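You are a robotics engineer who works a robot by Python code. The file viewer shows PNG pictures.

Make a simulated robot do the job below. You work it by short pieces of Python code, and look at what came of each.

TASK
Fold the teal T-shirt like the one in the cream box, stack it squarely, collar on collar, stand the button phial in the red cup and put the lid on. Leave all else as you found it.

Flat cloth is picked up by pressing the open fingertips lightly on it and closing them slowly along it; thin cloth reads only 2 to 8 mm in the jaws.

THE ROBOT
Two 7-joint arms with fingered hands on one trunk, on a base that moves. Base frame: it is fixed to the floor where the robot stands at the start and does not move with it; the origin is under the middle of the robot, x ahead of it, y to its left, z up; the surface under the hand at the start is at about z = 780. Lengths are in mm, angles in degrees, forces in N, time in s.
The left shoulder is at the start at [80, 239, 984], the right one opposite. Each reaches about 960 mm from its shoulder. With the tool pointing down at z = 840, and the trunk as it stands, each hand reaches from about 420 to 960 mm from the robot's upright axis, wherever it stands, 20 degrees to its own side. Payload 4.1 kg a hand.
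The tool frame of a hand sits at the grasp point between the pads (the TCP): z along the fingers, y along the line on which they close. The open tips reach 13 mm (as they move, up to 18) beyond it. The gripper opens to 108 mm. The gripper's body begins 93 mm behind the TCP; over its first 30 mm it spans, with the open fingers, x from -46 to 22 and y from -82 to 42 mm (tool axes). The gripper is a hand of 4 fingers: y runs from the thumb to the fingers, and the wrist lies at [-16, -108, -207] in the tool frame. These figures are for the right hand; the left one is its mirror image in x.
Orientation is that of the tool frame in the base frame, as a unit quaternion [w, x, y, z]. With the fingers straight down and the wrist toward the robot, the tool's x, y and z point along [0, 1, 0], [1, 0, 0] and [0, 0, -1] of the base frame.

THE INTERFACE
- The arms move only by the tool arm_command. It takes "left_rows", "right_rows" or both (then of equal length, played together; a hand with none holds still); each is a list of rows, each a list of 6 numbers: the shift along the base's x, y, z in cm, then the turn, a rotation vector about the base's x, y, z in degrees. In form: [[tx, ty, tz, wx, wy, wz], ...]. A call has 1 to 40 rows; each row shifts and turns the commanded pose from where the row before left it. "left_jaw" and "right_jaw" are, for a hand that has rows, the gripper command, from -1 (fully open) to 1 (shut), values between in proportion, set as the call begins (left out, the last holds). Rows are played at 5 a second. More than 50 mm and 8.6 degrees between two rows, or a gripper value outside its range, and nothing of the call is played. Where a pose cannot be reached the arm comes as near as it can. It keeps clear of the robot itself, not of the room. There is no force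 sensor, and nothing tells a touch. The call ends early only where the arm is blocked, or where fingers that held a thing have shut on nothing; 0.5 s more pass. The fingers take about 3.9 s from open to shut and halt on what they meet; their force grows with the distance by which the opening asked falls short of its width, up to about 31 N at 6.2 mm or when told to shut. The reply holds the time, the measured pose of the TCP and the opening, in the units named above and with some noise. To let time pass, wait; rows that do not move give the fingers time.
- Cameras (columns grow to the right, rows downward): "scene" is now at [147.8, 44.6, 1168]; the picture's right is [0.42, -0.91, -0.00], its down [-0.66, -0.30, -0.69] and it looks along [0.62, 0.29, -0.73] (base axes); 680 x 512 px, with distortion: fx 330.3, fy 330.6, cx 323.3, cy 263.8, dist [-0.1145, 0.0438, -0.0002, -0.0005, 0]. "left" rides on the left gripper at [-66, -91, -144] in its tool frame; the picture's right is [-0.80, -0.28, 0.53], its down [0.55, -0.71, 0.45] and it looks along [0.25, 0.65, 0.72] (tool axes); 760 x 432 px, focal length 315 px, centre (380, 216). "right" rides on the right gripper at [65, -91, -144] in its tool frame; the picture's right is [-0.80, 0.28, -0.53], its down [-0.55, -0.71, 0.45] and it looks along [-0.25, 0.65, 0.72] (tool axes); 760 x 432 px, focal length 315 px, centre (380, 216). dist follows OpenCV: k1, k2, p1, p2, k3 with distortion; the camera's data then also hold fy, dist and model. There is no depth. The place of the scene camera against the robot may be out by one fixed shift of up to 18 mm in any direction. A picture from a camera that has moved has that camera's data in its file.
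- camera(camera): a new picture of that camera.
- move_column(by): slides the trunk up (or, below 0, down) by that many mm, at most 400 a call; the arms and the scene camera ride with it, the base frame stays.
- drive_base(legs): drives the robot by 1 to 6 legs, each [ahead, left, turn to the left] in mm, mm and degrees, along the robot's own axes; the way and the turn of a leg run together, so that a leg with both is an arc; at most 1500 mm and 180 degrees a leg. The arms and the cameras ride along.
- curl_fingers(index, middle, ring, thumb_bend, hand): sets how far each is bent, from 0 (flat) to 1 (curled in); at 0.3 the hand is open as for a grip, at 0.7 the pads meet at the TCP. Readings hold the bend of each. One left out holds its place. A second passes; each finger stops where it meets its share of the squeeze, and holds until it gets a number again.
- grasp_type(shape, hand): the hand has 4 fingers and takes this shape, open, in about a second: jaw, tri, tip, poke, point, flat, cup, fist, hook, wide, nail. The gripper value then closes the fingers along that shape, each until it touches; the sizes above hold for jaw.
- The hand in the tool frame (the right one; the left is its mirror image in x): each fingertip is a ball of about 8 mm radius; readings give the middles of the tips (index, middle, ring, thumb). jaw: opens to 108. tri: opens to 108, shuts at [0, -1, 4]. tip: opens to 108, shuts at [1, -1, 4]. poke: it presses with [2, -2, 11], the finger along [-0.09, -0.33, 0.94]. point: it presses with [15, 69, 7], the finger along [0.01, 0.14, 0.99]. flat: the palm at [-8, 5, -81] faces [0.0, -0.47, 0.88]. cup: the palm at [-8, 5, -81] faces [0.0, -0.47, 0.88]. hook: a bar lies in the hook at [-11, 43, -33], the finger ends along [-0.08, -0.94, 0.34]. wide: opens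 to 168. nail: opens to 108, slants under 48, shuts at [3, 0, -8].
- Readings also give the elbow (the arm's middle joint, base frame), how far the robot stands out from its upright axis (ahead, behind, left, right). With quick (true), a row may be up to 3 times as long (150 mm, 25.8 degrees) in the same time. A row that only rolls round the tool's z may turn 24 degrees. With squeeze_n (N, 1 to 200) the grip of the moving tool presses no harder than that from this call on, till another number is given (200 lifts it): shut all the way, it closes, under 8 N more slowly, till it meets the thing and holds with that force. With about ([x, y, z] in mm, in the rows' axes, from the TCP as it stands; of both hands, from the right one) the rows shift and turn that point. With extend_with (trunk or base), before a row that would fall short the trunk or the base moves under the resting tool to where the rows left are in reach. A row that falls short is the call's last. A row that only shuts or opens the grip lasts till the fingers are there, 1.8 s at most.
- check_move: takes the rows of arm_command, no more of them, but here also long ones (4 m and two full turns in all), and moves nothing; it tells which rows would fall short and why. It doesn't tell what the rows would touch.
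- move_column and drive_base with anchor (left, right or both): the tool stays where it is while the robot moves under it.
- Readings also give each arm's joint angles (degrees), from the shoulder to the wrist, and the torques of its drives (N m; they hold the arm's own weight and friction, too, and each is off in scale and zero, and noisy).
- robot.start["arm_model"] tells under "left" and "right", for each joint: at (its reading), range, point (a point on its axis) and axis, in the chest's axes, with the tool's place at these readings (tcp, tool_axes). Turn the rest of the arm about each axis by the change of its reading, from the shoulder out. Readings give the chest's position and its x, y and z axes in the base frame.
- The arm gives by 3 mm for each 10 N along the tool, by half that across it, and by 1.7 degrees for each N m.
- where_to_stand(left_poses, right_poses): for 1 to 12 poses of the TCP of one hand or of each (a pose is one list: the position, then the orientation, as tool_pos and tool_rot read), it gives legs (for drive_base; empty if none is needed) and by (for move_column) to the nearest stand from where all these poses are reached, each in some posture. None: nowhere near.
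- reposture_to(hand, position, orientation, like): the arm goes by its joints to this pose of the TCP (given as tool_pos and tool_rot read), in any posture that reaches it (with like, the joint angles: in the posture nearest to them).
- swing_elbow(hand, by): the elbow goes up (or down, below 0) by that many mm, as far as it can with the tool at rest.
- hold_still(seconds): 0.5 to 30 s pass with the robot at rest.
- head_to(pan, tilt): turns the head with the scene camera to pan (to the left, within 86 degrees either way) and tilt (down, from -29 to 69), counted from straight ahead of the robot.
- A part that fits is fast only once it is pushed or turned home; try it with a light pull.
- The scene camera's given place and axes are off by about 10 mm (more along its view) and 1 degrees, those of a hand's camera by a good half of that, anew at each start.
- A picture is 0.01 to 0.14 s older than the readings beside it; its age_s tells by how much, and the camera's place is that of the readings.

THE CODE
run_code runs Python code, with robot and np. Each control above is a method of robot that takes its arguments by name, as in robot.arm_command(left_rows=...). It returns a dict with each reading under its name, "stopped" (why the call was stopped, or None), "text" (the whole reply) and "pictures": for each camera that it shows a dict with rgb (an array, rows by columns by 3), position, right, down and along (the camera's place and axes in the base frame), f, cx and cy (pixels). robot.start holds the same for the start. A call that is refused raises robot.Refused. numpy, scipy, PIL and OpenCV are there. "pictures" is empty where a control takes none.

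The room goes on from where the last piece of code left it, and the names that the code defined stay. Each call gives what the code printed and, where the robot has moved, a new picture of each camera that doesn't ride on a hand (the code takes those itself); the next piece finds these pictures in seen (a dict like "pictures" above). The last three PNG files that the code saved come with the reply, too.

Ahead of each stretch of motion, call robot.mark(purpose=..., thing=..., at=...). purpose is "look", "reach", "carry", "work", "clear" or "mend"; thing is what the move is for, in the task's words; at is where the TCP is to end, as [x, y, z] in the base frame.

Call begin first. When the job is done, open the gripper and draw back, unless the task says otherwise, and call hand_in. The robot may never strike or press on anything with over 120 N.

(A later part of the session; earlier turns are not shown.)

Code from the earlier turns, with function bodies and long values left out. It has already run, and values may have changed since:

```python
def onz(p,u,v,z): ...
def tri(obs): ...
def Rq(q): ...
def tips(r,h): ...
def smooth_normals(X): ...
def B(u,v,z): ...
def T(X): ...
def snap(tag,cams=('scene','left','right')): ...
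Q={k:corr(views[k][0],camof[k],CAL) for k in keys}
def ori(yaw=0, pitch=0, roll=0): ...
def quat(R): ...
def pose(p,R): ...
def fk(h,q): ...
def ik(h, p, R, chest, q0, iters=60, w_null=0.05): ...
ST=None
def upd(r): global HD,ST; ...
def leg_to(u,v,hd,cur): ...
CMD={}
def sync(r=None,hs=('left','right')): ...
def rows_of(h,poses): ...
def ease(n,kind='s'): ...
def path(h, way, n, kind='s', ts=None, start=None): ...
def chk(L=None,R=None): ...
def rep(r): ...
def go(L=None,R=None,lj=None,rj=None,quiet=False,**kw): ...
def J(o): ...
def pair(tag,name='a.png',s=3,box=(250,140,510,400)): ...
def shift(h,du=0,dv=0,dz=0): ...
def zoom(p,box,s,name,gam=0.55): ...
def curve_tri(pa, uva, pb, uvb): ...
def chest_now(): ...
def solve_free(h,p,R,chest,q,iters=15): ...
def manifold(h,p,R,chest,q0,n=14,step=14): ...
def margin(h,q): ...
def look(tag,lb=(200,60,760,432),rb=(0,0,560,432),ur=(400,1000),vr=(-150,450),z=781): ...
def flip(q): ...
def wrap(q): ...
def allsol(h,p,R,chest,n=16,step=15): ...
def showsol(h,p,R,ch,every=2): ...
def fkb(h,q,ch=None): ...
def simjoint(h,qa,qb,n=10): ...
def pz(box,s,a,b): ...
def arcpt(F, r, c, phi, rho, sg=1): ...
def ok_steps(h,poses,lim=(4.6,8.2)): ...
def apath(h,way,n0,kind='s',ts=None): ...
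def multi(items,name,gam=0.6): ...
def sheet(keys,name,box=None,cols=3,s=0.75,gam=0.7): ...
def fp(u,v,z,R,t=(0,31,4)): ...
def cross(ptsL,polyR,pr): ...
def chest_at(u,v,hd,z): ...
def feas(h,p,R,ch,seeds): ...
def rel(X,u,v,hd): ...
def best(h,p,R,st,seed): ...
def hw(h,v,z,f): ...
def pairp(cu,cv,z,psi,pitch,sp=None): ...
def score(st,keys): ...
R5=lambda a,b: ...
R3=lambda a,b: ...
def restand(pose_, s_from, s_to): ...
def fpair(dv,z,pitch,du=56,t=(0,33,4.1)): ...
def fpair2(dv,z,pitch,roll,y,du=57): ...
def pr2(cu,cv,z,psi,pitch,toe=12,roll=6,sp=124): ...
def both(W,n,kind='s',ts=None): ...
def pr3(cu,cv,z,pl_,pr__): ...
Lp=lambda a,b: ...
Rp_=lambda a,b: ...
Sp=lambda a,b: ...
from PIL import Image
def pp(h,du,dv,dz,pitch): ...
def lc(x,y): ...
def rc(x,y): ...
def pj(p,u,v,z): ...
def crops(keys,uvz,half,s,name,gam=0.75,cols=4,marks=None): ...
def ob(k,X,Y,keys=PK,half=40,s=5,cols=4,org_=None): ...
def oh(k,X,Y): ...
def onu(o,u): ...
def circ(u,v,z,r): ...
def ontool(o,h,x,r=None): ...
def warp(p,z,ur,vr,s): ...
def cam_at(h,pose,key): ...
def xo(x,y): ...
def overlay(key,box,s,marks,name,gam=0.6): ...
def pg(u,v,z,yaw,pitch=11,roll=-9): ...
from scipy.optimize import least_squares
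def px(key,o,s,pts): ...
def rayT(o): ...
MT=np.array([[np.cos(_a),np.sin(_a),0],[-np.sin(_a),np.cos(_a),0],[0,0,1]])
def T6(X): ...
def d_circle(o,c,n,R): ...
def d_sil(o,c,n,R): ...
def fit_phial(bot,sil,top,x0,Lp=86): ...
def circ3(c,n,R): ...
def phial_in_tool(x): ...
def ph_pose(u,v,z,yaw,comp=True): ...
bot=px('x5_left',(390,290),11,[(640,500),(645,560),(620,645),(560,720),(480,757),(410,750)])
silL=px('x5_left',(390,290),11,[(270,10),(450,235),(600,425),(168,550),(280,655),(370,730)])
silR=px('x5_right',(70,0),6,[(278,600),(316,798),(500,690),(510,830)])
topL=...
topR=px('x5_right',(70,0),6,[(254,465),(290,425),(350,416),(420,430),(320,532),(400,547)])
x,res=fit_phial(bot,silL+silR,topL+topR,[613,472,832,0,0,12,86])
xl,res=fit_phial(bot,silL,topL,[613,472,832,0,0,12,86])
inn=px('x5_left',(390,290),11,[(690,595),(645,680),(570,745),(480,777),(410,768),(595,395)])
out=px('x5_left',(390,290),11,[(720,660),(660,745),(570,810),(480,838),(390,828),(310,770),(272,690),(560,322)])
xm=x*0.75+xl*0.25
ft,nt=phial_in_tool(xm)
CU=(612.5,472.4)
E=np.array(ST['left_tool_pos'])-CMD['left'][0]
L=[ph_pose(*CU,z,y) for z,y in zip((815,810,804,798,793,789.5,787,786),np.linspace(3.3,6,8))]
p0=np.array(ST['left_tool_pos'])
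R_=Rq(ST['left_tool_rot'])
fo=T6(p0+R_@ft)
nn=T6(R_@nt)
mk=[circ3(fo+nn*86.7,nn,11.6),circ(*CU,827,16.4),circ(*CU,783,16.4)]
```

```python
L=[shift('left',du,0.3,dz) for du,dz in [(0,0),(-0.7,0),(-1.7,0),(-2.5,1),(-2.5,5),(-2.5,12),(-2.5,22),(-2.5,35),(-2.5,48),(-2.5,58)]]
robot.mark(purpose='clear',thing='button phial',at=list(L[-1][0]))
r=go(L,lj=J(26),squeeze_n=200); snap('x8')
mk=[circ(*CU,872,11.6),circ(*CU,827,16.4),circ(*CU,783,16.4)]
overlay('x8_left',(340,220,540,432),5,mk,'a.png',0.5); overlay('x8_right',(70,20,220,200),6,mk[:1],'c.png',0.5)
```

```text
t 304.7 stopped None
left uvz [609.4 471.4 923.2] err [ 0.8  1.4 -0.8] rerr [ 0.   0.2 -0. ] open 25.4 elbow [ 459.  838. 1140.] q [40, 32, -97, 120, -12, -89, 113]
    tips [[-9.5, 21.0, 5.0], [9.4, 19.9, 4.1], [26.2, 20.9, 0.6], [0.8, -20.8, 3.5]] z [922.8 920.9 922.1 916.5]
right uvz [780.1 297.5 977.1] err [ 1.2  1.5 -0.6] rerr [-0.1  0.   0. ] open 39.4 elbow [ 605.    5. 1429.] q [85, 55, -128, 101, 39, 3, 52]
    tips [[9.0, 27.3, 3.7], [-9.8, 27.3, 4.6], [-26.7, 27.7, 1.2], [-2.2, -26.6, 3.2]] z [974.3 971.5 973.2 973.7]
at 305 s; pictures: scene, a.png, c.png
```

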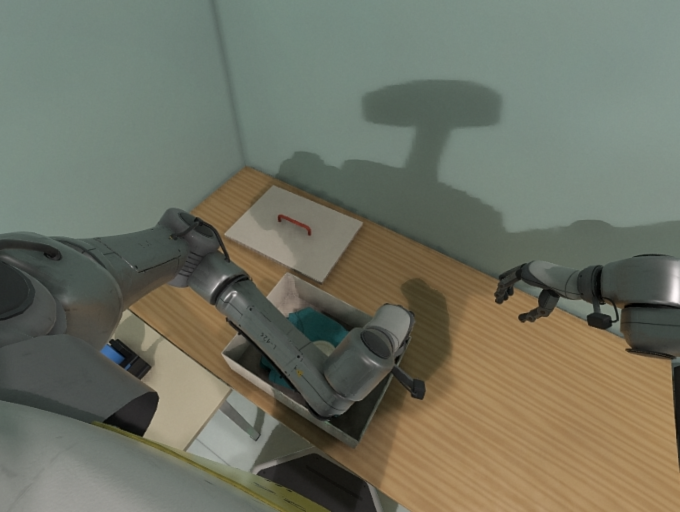

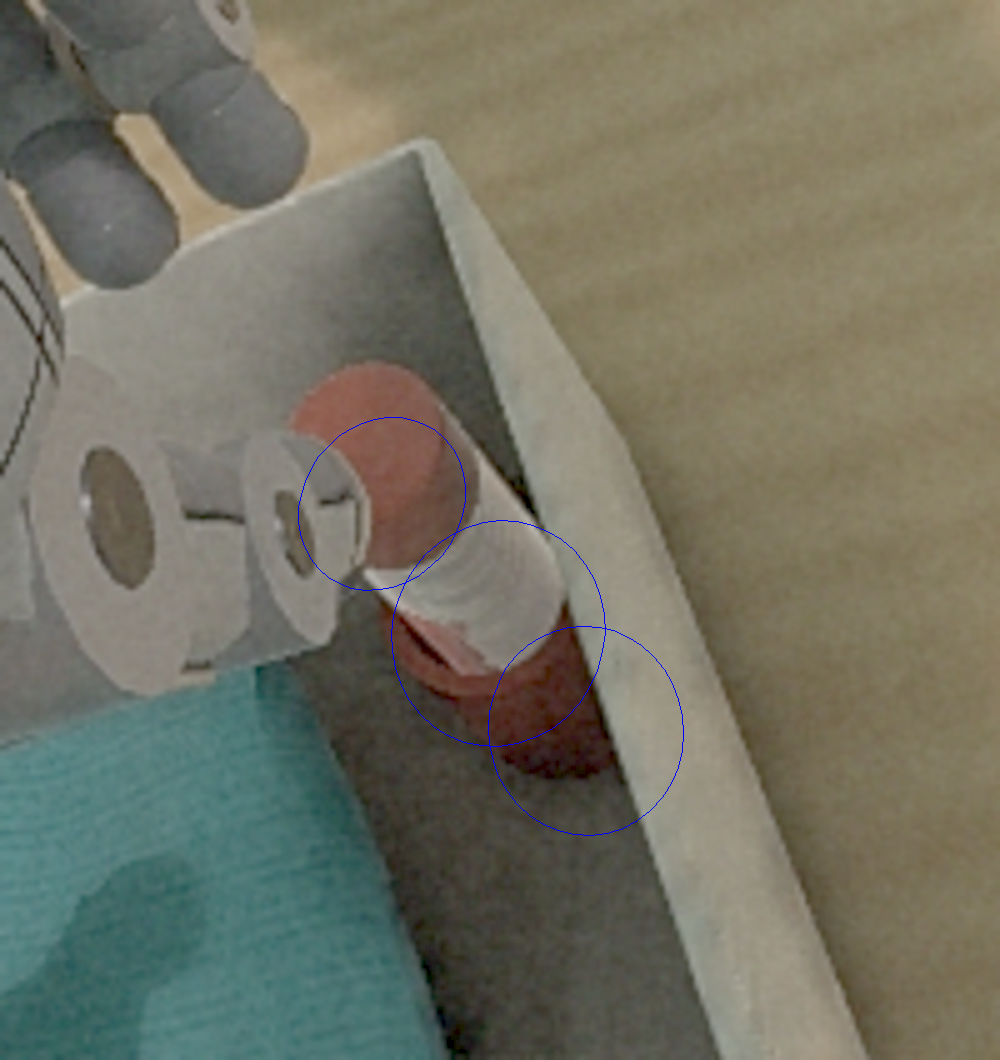

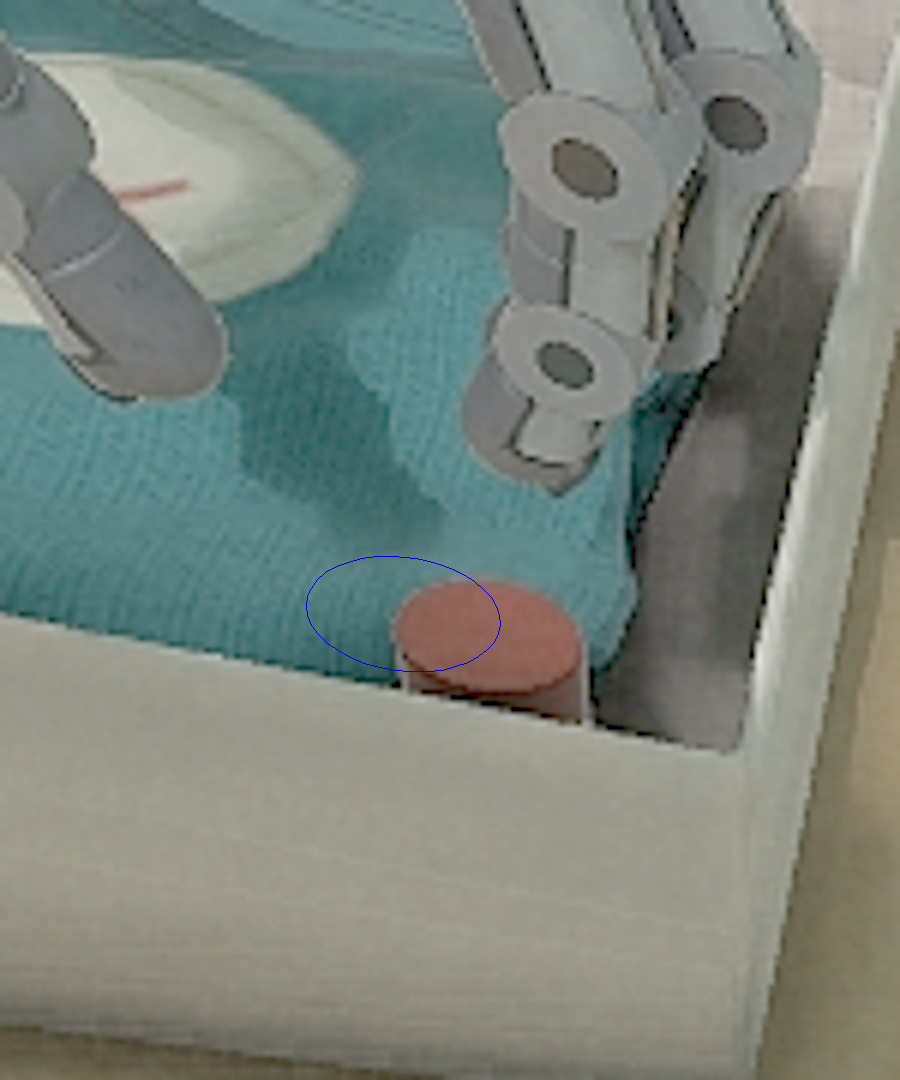

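```python
Rh=ori(1.9,-6,0); th_=np.array([2,0,4.])
W=[(B(640,530,955),ori(5,6,-6)),(B(790,820,935),ori(2.5,-3,-1)),fp(843.8,901.7,872,Rh,th_)]
L=apath('left',W,16,'s'); print(len(L)); c=chk(L)
if 'every row' in c['text']:
    robot.mark(purpose='reach',thing='lid',at=list(fp(843.8,901.7,820,Rh,th_)[0]))
    r=go(L,lj=J(46)); snap('y1')
    zoom(Q['y1_left'],(0,0,760,432),2,'a.png',0.7)
    zoom(Q['y1_scene'],(200,170,430,460),4.5,'b.png',0.6)
    zoom(Q['y1_right'],(0,0,440,260),3.5,'c.png',0.6)
```

```text
17
left_rows 17 max step 4.38 1.37
every row is in reach
left fingertips at the last pose, as now bent (base frame): [[736.0, 1003.0, 868.0], [733.0, 1021.0, 869.0], [730.0, 1038.0, 873.0], [692.0, 1005.0, 874.0]]
t 309.3 stopped None
left uvz [845.  901.1 874.8] err [ 0.7  1.4 -1.2] rerr [-0.1  0.2  0.2] open 43.3 elbow [ 489.  938. 1310.] q [61, 56, -106, 71, 51, -18, 64]
    tips [[-8.7, 30.0, 4.7], [10.2, 31.3, 3.9], [26.7, 31.0, -0.2], [3.4, -30.9, 3.3]] z [866.9 867.5 871.6 874.8]
right uvz [780.1 298.7 977.3] err [ 1.2  2.7 -0.4] rerr [-0.2  0.1  0. ] open 39.4 elbow [ 605.    4. 1429.] q [85, 55, -128, 102, 39, 3, 52]
    tips [[9.0, 27.3, 3.7], [-9.8, 27.3, 4.6], [-26.7, 27.7, 1.2], [-2.2, -26.6, 3.2]] z [974.5 971.7 973.3 973.9]
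at 309 s; pictures: scene, a.png, b.png, c.png
```

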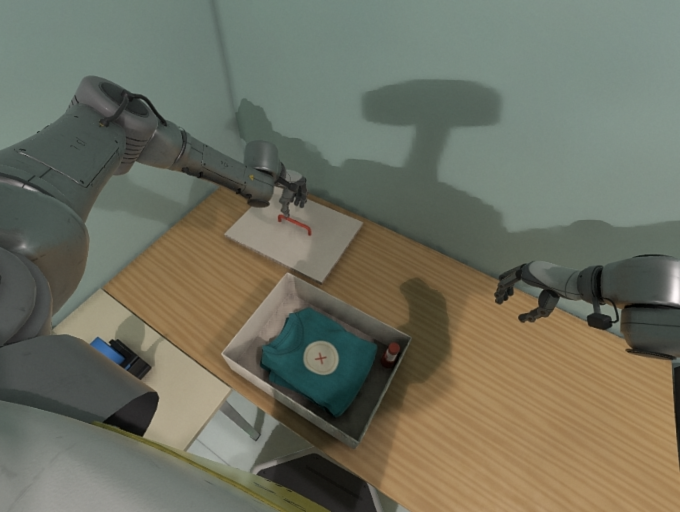

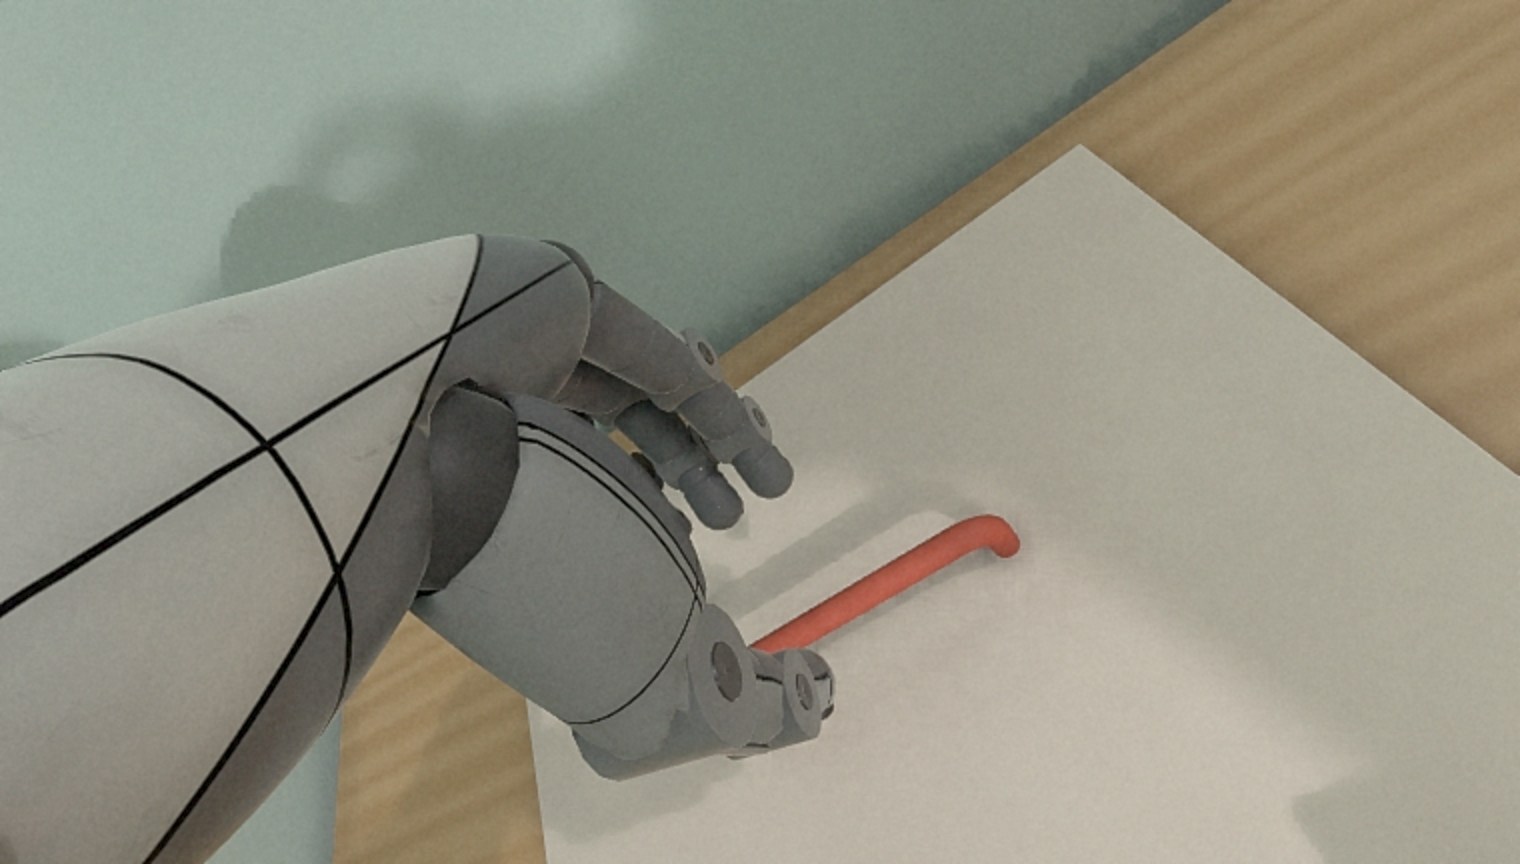

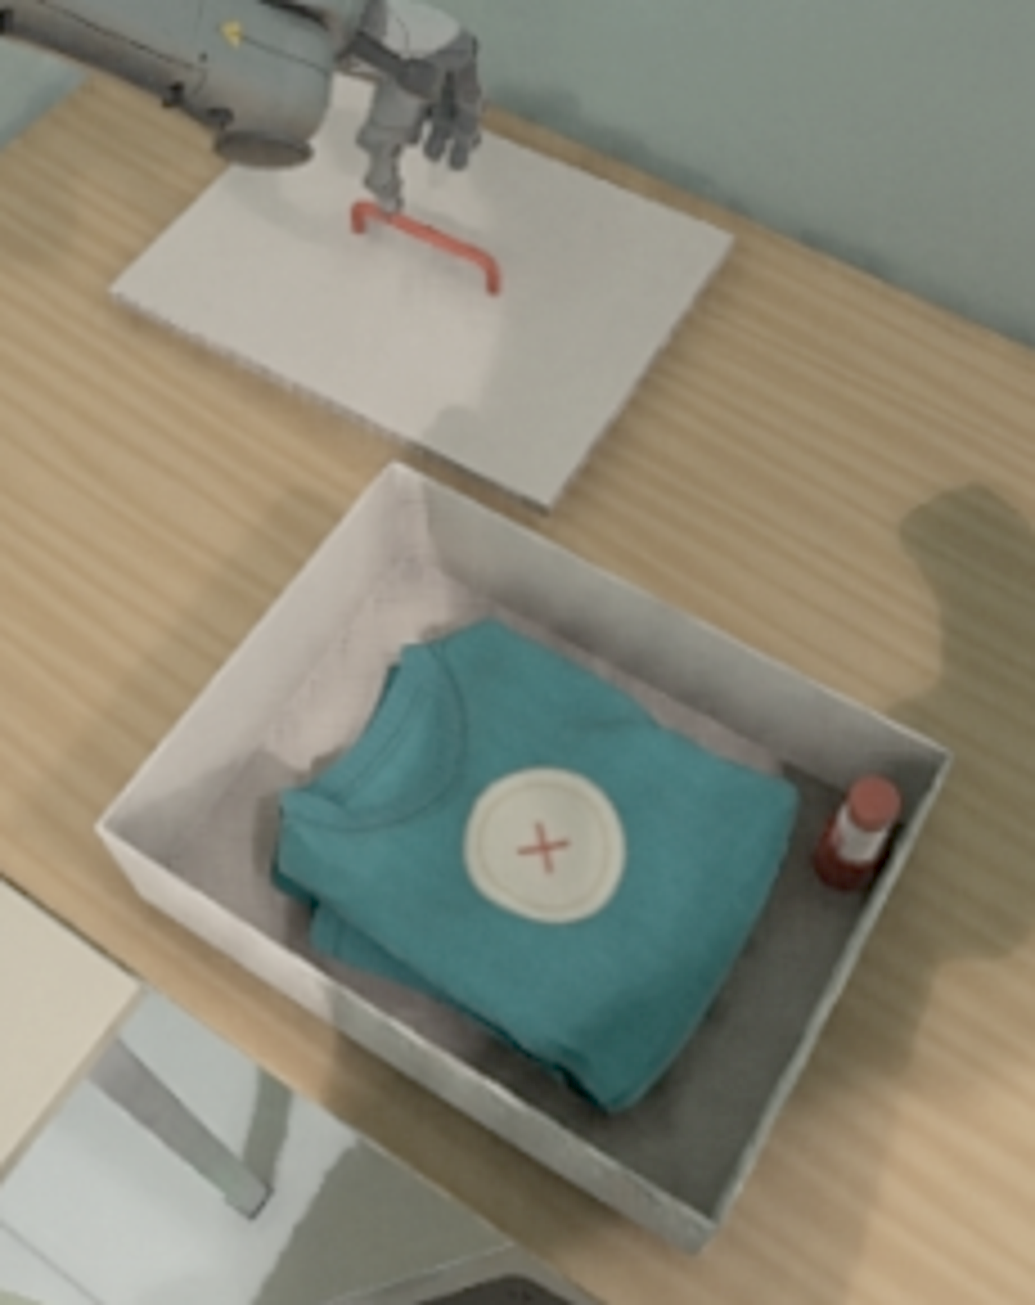

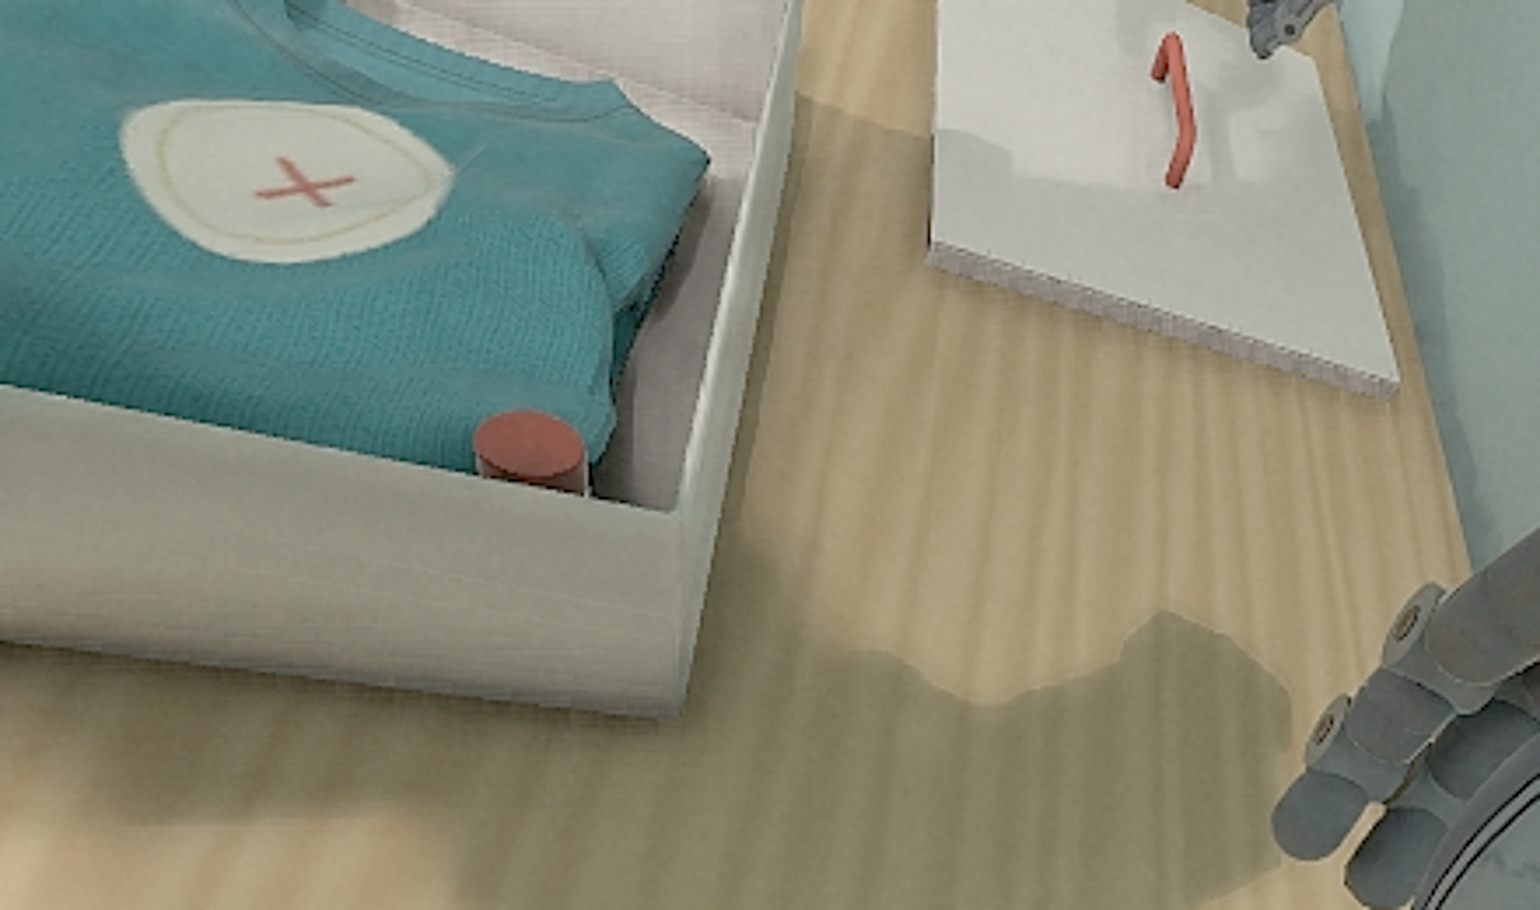

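```python
def o_(key,o,s,x,y): return (Q[key],o[0]+x/s-0.5,o[1]+y/s-0.5)
lid={'NR':[o_('y1_right',(0,0),3.5,931,240),o_('w2_left',(200,60),2,545,56),o_('w3_left',(200,60),2,1392-800,38),o_('v3_left',(200,0),2.3,825,222)],
 'FR':[o_('y1_left',(0,0),2,1080,144),o_('y1_right',(0,0),3.5,1398,382),o_('w1_left',(0,0),2,683,266)],
 'NL':[o_('v3_left',(200,0),2.3,504,92)],
 'FL':[o_('y1_right',(0,0),3.5,1312,58),oh('t7_right',556,44)]}
for k,o in lid.items():
    print(k,[T(onz(*a,794)).round(1)[:2].tolist() for a in o], (T(tri(o)[0]),tri(o)[1]) if len(o)>1 else '')
print('near edge',[T(onz(*o_('y1_left',(0,0),2,x,y),794)).round(1)[:2].tolist() for x,y in [(526,705),(546,860)]])
print('far edge',[T(onz(*o_('y1_left',(0,0),2,x,y),794)).round(1)[:2].tolist() for x,y in [(745,385),(900,273)]],'right edge',T(onz(*o_('y1_left',(0,0),2,1515,472),794)).round(1))
print('bar',[T(onz(*o_('y1_left',(0,0),2,x,y),822)).round(1)[:2].tolist() for x,y in [(780,642),(870,592),(950,547)]],'foot',T(onz(*o_('y1_left',(0,0),2,1006,545),794)).round(1))
S=[(1035-0,0)]
sl={'NL':(110,290),'NR':(549,503),'FR':(734,237)}
print('scene lid',{k:T(onz(*o_('y1_scene',(200,170),4.5,*v),794)).round(1)[:2].tolist() for k,v in sl.items()})
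a=zoom(Q['x1_scene'],(200,170,430,460),4.5,'a.png',0.6)
ims=[]
for key in ('x1_scene','y1_scene'):
    row=[]
    for (x,y) in [(222,354),(288,273),(410,339),(357,443)]:
        im=Image.fromarray(np.asarray(Q[key]['rgb']).astype(np.uint8)).crop((x-12,y-12,x+12,y+12)).resize((384,384),Image.BICUBIC); row.append(np.array(im))
    ims.append(np.hstack(row))
Image.fromarray((255*(np.vstack(ims)/255.)**0.7).astype(np.uint8)).save('b.png')
```

```text
NR [[721.2, 720.8], [719.5, 723.2], [720.0, 723.5], [723.3, 722.6]] (array([721.2, 723.2, 793.2]), array([0.8, 1.4, 1.1, 2.3]))
FR [[978.7, 735.9], [976.5, 730.7], [979.6, 733.8]] (array([979.9, 735.1, 792.1]), array([0.3, 1.5, 1.1]))
NL [[706.9, 1066.4]] 
FL [[963.8, 1070.7], [962.7, 1074.5]] (array([ 965.7, 1076.4,  791.7]), array([0.1, 0.1]))
near edge [[882.8, 1075.3], [817.8, 1072.6]]
far edge [[971.8, 913.3], [975.5, 824.5]] right edge [801.8 728.5 794. ]
bar [[843.2, 927.5], [843.9, 891.1], [844.6, 861.2]] foot [845.3 847.2 794. ]
scene lid {'NL': [705.6, 1069.5], 'NR': [722.6, 727.0], 'FR': [978.2, 736.4]}
at 309 s; pictures: a.png, b.png
```

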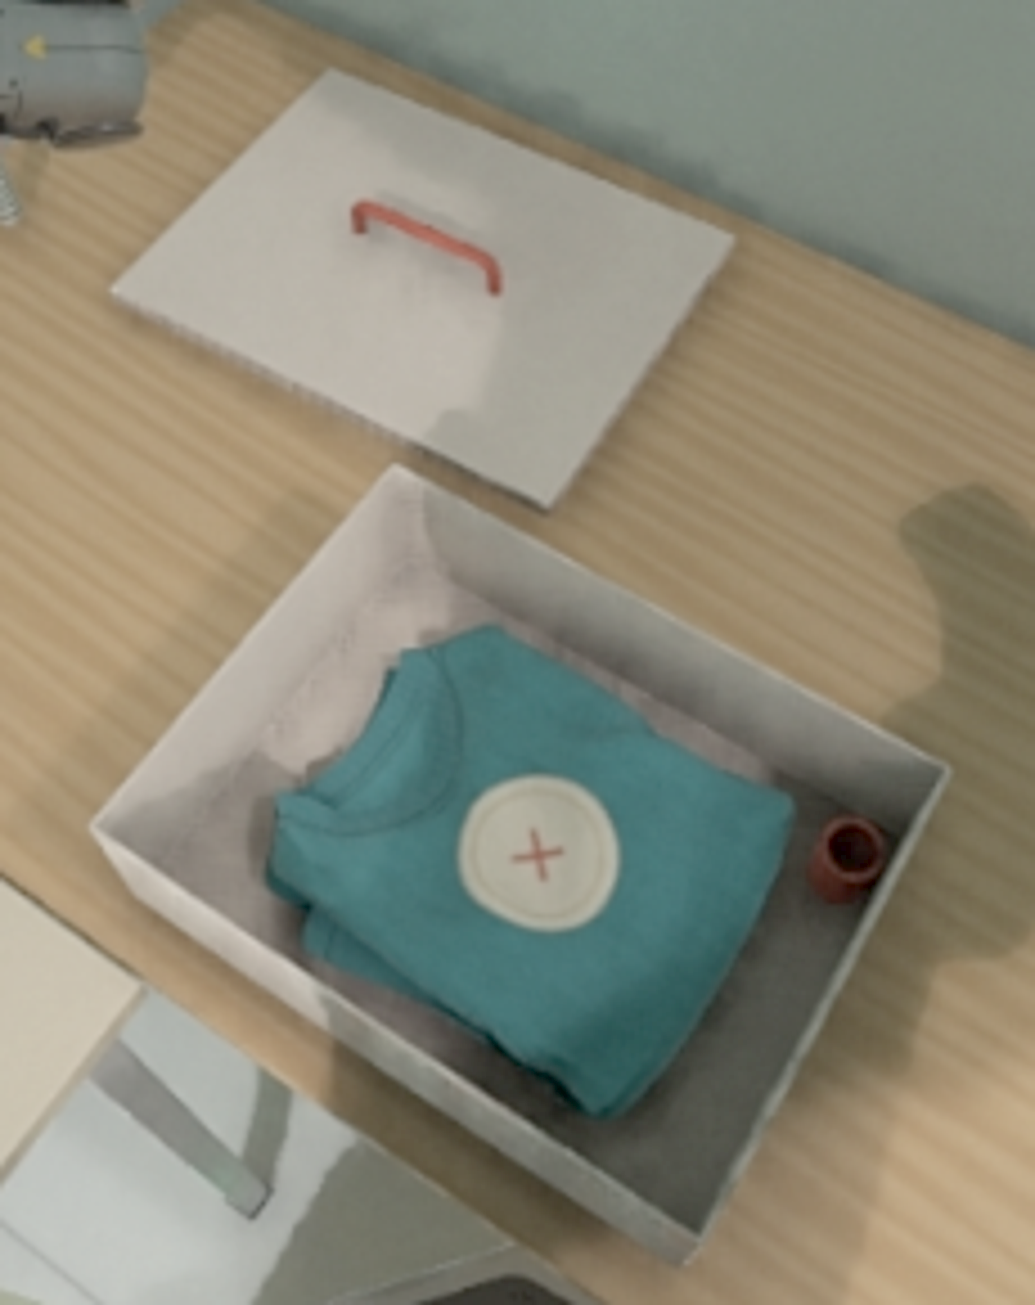

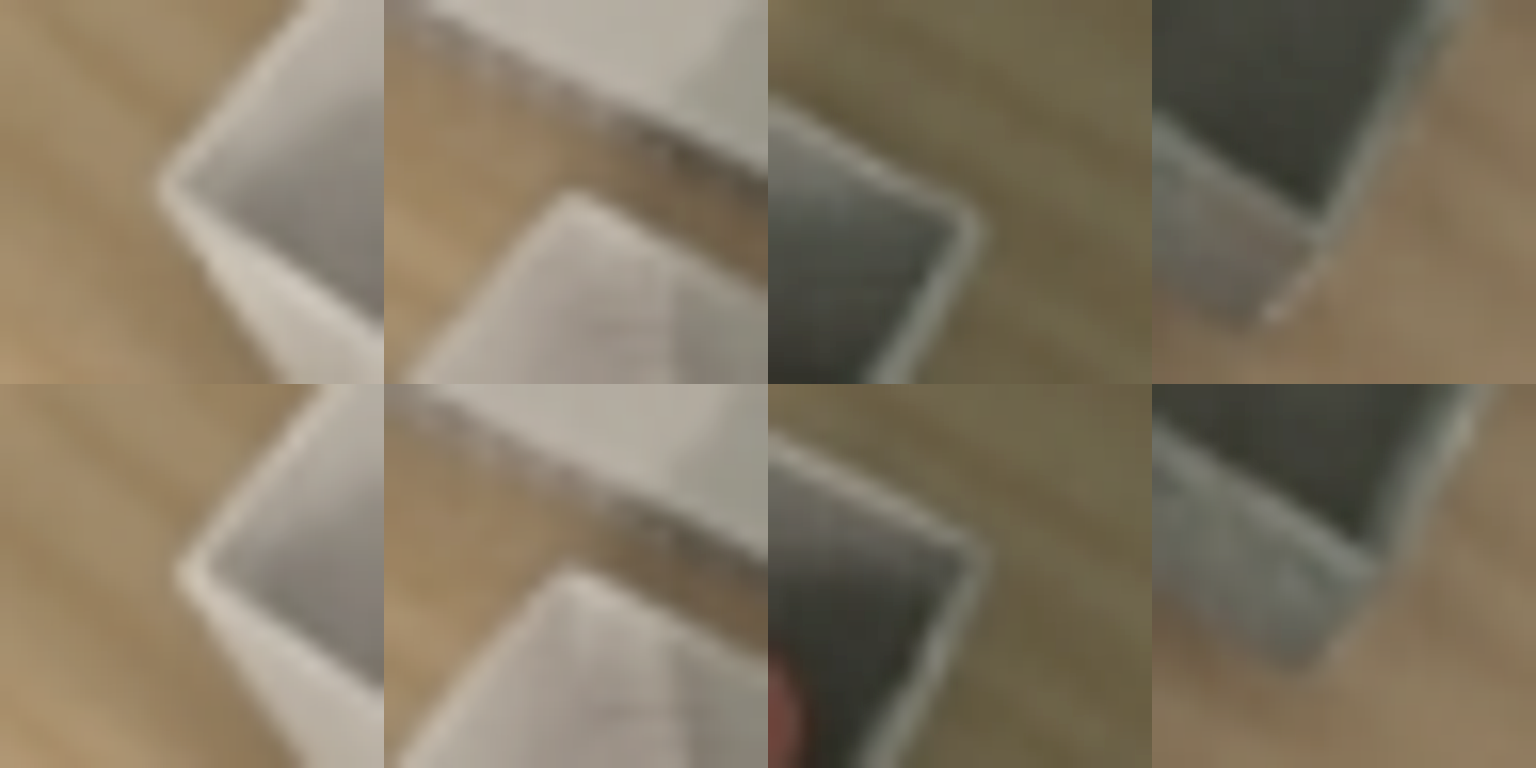

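```python
cs={'NL':(222,354),'FL':(288,273),'FR':(410,339),'NR':(357,443)}
old={'NL':(153,187),'FL':(574-384,183),'FR':(990-768,222),'NR':(1327-1152,250)}
new={'NL':(172,573-384),'FL':(570-384,560-384),'FR':(993-768,552-384),'NR':(1380-1152,579-384)}
def sc(key,k,d,z=880): return T6(onz(Q[key],cs[k][0]-12+d[k][0]/16-0.5,cs[k][1]-12+d[k][1]/16-0.5,z))[:2]
def rect(Pn):
    A=np.array([Pn[k] for k in ('NR','FR','FL','NL')]); c=A.mean(0); eu=(A[1]-A[0]+A[2]-A[3])/2; ev=(A[3]-A[0]+A[2]-A[1])/2
    return c.round(1),np.linalg.norm(eu).round(1),np.linalg.norm(ev).round(1),np.degrees(np.arctan2(eu[1],eu[0])).round(2),np.degrees(np.arctan2(-ev[0],ev[1])).round(2)
So={k:sc('x1_scene',k,old) for k in cs}; Sn={k:sc('y1_scene',k,new) for k in cs}
print('scene old',{k:v.round(1).tolist() for k,v in So.items()},rect(So)); print('scene new',{k:v.round(1).tolist() for k,v in Sn.items()},rect(Sn))
print('lid by scene',rect({'NL':T6(onz(*o_('x1_scene',(200,170),4.5,110,290),793))[:2],'NR':T6(onz(*o_('x1_scene',(200,170),4.5,549,503),793))[:2],'FR':T6(onz(*o_('x1_scene',(200,170),4.5,736,238),793))[:2],'FL':T6(onz(*o_('x1_scene',(200,170),4.5,331,68),793))[:2]}))
# hand cameras, after the shift
print('FR rim',tri([o_('x8_left',(340,220),5,432,135),o_('y1_right',(0,0),3.5,679,516)]),T(onz(*o_('x8_left',(340,220),5,432,135),880)),T(onz(*o_('y1_right',(0,0),3.5,679,516),880)))
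print('FR foot',T(onz(*o_('x8_left',(340,220),5,622,432),780)),T(onz(*o_('y1_right',(0,0),3.5,682,718),780)))
print('right wall rim',[T(onz(*o_('y1_right',(0,0),3.5,x,y),880)).round(1)[:2].tolist() for x,y in [(2,385),(340,450),(660,512)]])
print('right wall foot',[T(onz(*o_('y1_right',(0,0),3.5,x,y),780)).round(1)[:2].tolist() for x,y in [(2,643),(340,681),(660,717)]],[T(onz(*o_('x8_left',(340,220),5,x,y),780)).round(1)[:2].tolist() for x,y in [(700,620),(865,1050)]])
print('far wall foot',[T(onz(*o_('y1_right',(0,0),3.5,x,y),780)).round(1)[:2].tolist() for x,y in [(715,560),(765,290),(795,125)]])
zoom(Q['x8_left'],(0,0,760,432),2,'a.png',0.6)
```

```text
scene old {'NL': [402.7, 784.1], 'FL': [652.7, 784.2], 'FR': [651.6, 449.7], 'NR': [402.8, 450.9]} (array([527.4, 617.2]), np.float64(249.4), np.float64(333.9), np.float64(-0.13), np.float64(-0.08))
scene new {'NL': [404.3, 781.3], 'FL': [653.6, 784.9], 'FR': [659.3, 452.2], 'NR': [411.5, 448.1]} (array([532.2, 616.6]), np.float64(248.6), np.float64(333.0), np.float64(0.88), np.float64(1.11))
lid by scene (array([843.7, 904.1]), np.float64(258.8), np.float64(344.9), np.float64(2.09), np.float64(2.43))
FR rim (array([592.3, 536.3, 879.6]), array([0.5, 0.5])) [659.2 449.9 880. ] [660.3 450.7 880. ]
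FR foot [660.9 449.8 780. ] [661.7 451.3 780. ]
right wall rim [[536.3, 448.9], [591.5, 449.8], [656.0, 450.7]]
right wall foot [[505.6, 446.6], [574.7, 448.4], [655.5, 450.5]] [[623.9, 448.6], [561.3, 448.2]]
far wall foot [[661.5, 519.4], [658.7, 670.4], [656.2, 794.5]]
at 309 s; pictures: a.png
```

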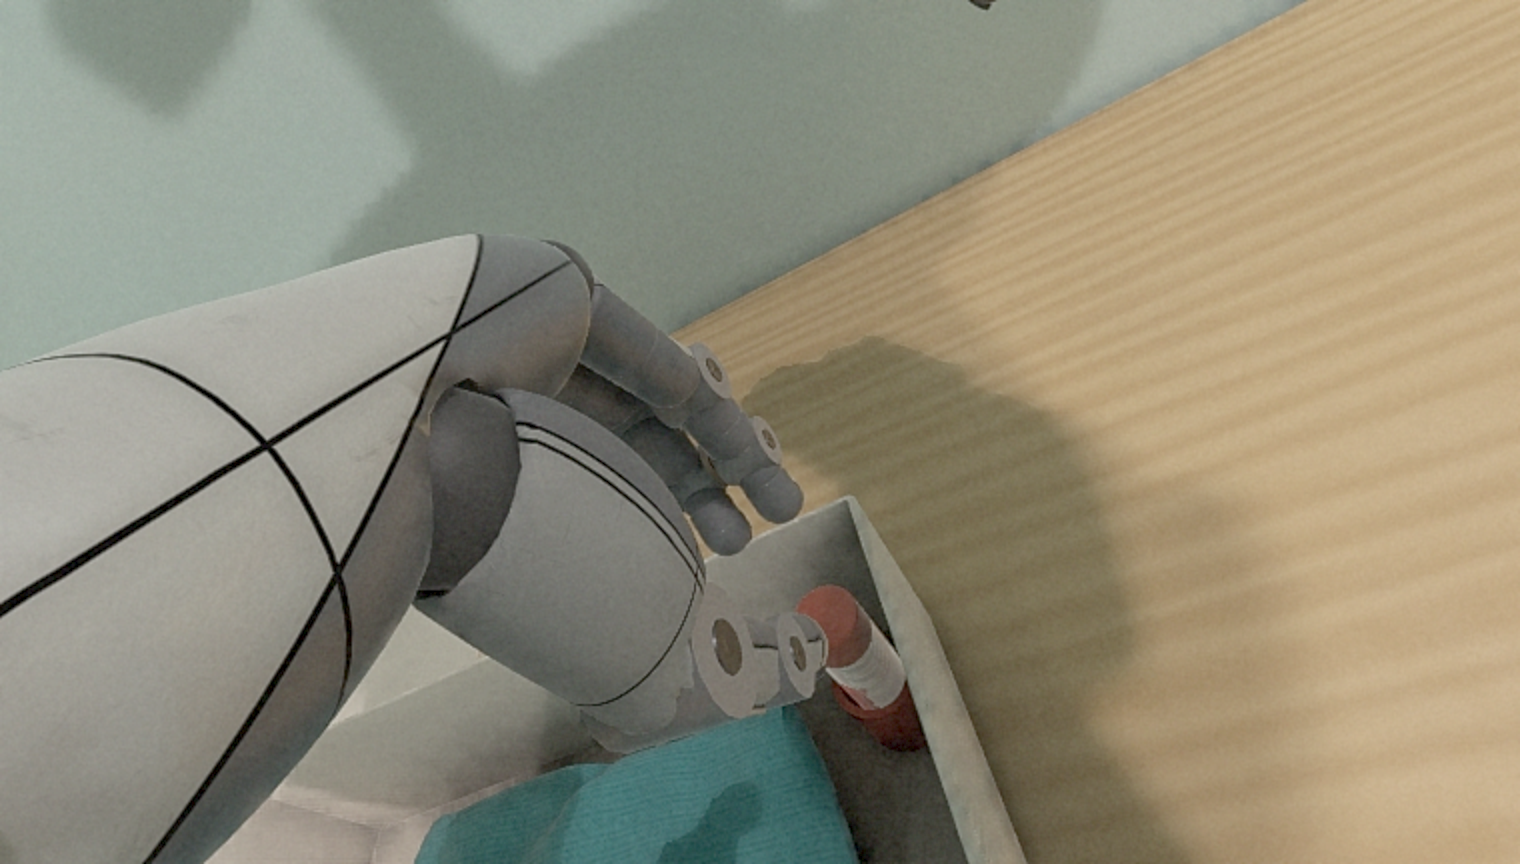

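```python
E=np.array(ST['left_tool_pos'])-CMD['left'][0]
Rh=ori(2.0,-5,0); th_=np.array([2,-0.3,4.])
G=fp(843.6,902,819.5,Rh,th_); G=(G[0]-E,G[1])
L=path('left',[G],7,'s')
robot.mark(purpose='reach',thing='lid',at=list(G[0]))
r=go(L,lj=J(36),quiet=True); print(np.round([T(x) for x in tips(r,'left')],1))
snap('y2',('left',))
if not r['stopped']:
    r=go([G],lj=1,squeeze_n=22); print(np.round([T(x) for x in tips(r,'left')],1), r['left_bend'])
snap('y3')
multi([('y2_left',(280,150,560,400),2.8),('y3_left',(280,150,560,400),2.8)],'a.png',0.7)
zoom(Q['y3_right'],(250,0,420,130),7,'b.png',0.7)
```

```text
[[870.6 892.9 817.2]
 [869.6 911.4 817.1]
 [869.8 928.1 821.3]
 [818.6 901.1 822.4]]
t 314.0 stopped None
left uvz [845.3 900.4 822.9] err [ 1.7  1.8 -1.7] rerr [-0.1  0.3 -0. ] open 3.1 elbow [ 489.  917. 1263.] q [55, 50, -104, 61, 50, -14, 64]
    tips [[-11.1, 7.5, 3.5], [9.0, 7.1, 3.6], [26.8, 8.0, -0.2], [-0.4, -12.9, 2.2]] z [818.7 818.6 822.3 821.9]
right uvz [780.2 298.6 977.3] err [ 1.3  2.7 -0.4] rerr [-0.2  0.1  0. ] open 39.4 elbow [ 605.    4. 1429.] q [85, 55, -128, 102, 39, 3, 52]
    tips [[9.0, 27.3, 3.7], [-9.8, 27.3, 4.6], [-26.7, 27.7, 1.2], [-2.2, -26.6, 3.2]] z [974.5 971.7 973.3 973.9]
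[[852.8 889.5 818.7]
 [851.7 909.6 818.6]
 [852.3 927.4 822.3]
 [832.3 899.5 821.9]] [0.7, 0.7, 0.7, 0.66]
at 314 s; pictures: scene, a.png, b.png
```

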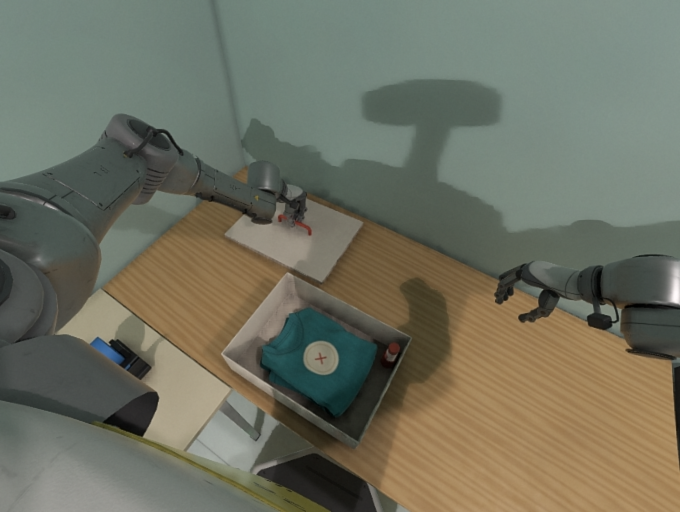

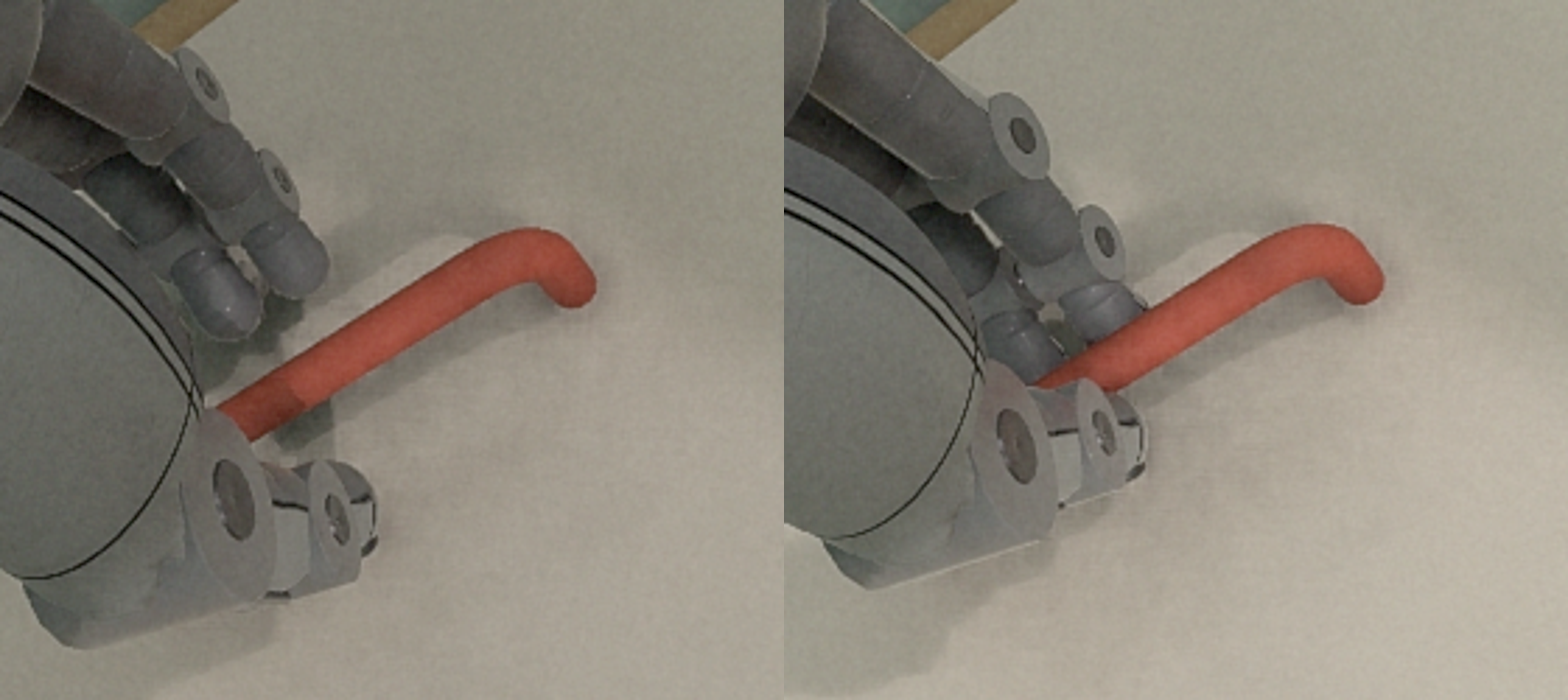

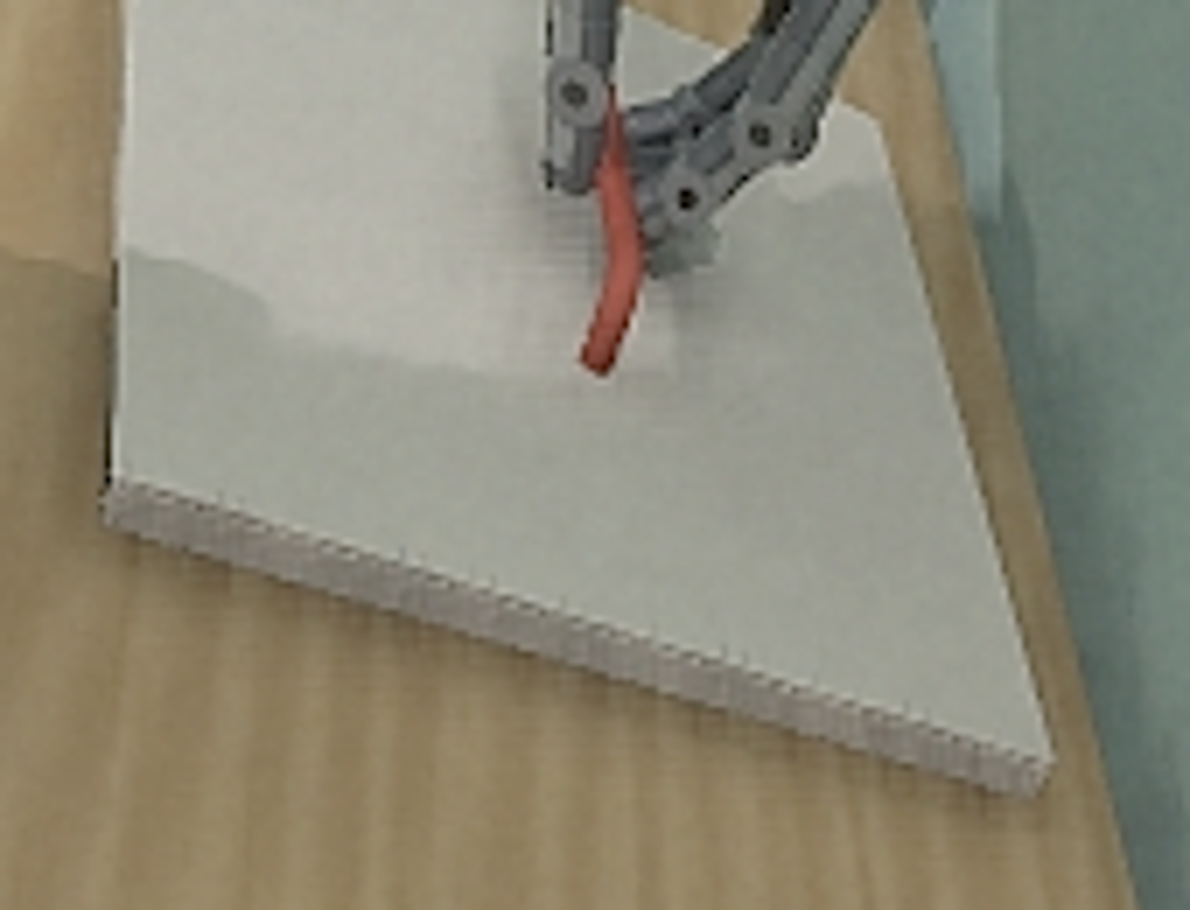

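```python
p0=np.array(ST['left_tool_pos']); R0g=Rq(ST['left_tool_rot']); GRASP=(p0,R0g)
L=[shift('left',0,0,dz) for dz in (2,6,12,20,28,34)]
robot.mark(purpose='carry',thing='lid',at=list(B(535,612,912)))
r=go(L); snap('y4')
def lidm(cu,cv,z,th,W=258.8,L_=343,h=13):
    a=np.radians(th); e1=np.array([np.cos(a),np.sin(a),0]); e2=np.array([-np.sin(a),np.cos(a),0]); c=np.array([cu,cv,z])
    top=np.array([c+sx*W/2*e1+sy*L_/2*e2 for sx,sy in ((-1,-1),(1,-1),(1,1),(-1,1),(-1,-1))]); return top,top-[0,0,h]
def dense(P_,n=12): return np.vstack([np.linspace(P_[i],P_[i+1],n) for i in range(len(P_)-1)])
def moved(P_):
    p1=np.array(ST['left_tool_pos']); R1=Rq(ST['left_tool_rot']); return np.array([T6(p1+R1@GRASP[1].T@(MT.T@x-GRASP[0])) for x in P_])
LT,LB=lidm(843.2,901.3,793,2.4)
mk=[dense(moved(LT)),dense(moved(LB))[:12]]
overlay('y4_right',(230,0,430,140),7,mk,'a.png',0.7); overlay('y4_scene',(205,160,385,300),7,mk,'b.png',0.7); overlay('y4_left',(200,0,760,432),2.5,[dense(moved(LT)[1:3]),dense(moved(LT)[:2])[3:]],'c.png',0.7)
```

```text
t 315.7 stopped None
left uvz [845.1 900.4 857.5] err [ 1.5  1.8 -1.1] rerr [-0.1  0.3 -0. ] open 3.1 elbow [ 483.  935. 1290.] q [58, 54, -103, 68, 49, -17, 64]
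    tips [[-10.6, 7.1, 4.1], [9.0, 7.1, 3.6], [26.8, 8.0, -0.2], [-0.4, -12.9, 2.2]] z [852.8 853.2 856.9 856.5]
right uvz [780.2 298.7 977.3] err [ 1.3  2.7 -0.4] rerr [-0.2  0.1  0. ] open 39.4 elbow [ 605.    4. 1429.] q [85, 55, -128, 102, 39, 3, 52]
    tips [[9.0, 27.3, 3.7], [-9.8, 27.3, 4.6], [-26.7, 27.7, 1.2], [-2.2, -26.6, 3.2]] z [974.5 971.7 973.3 973.9]
at 316 s; pictures: scene, a.png, b.png, c.png
```

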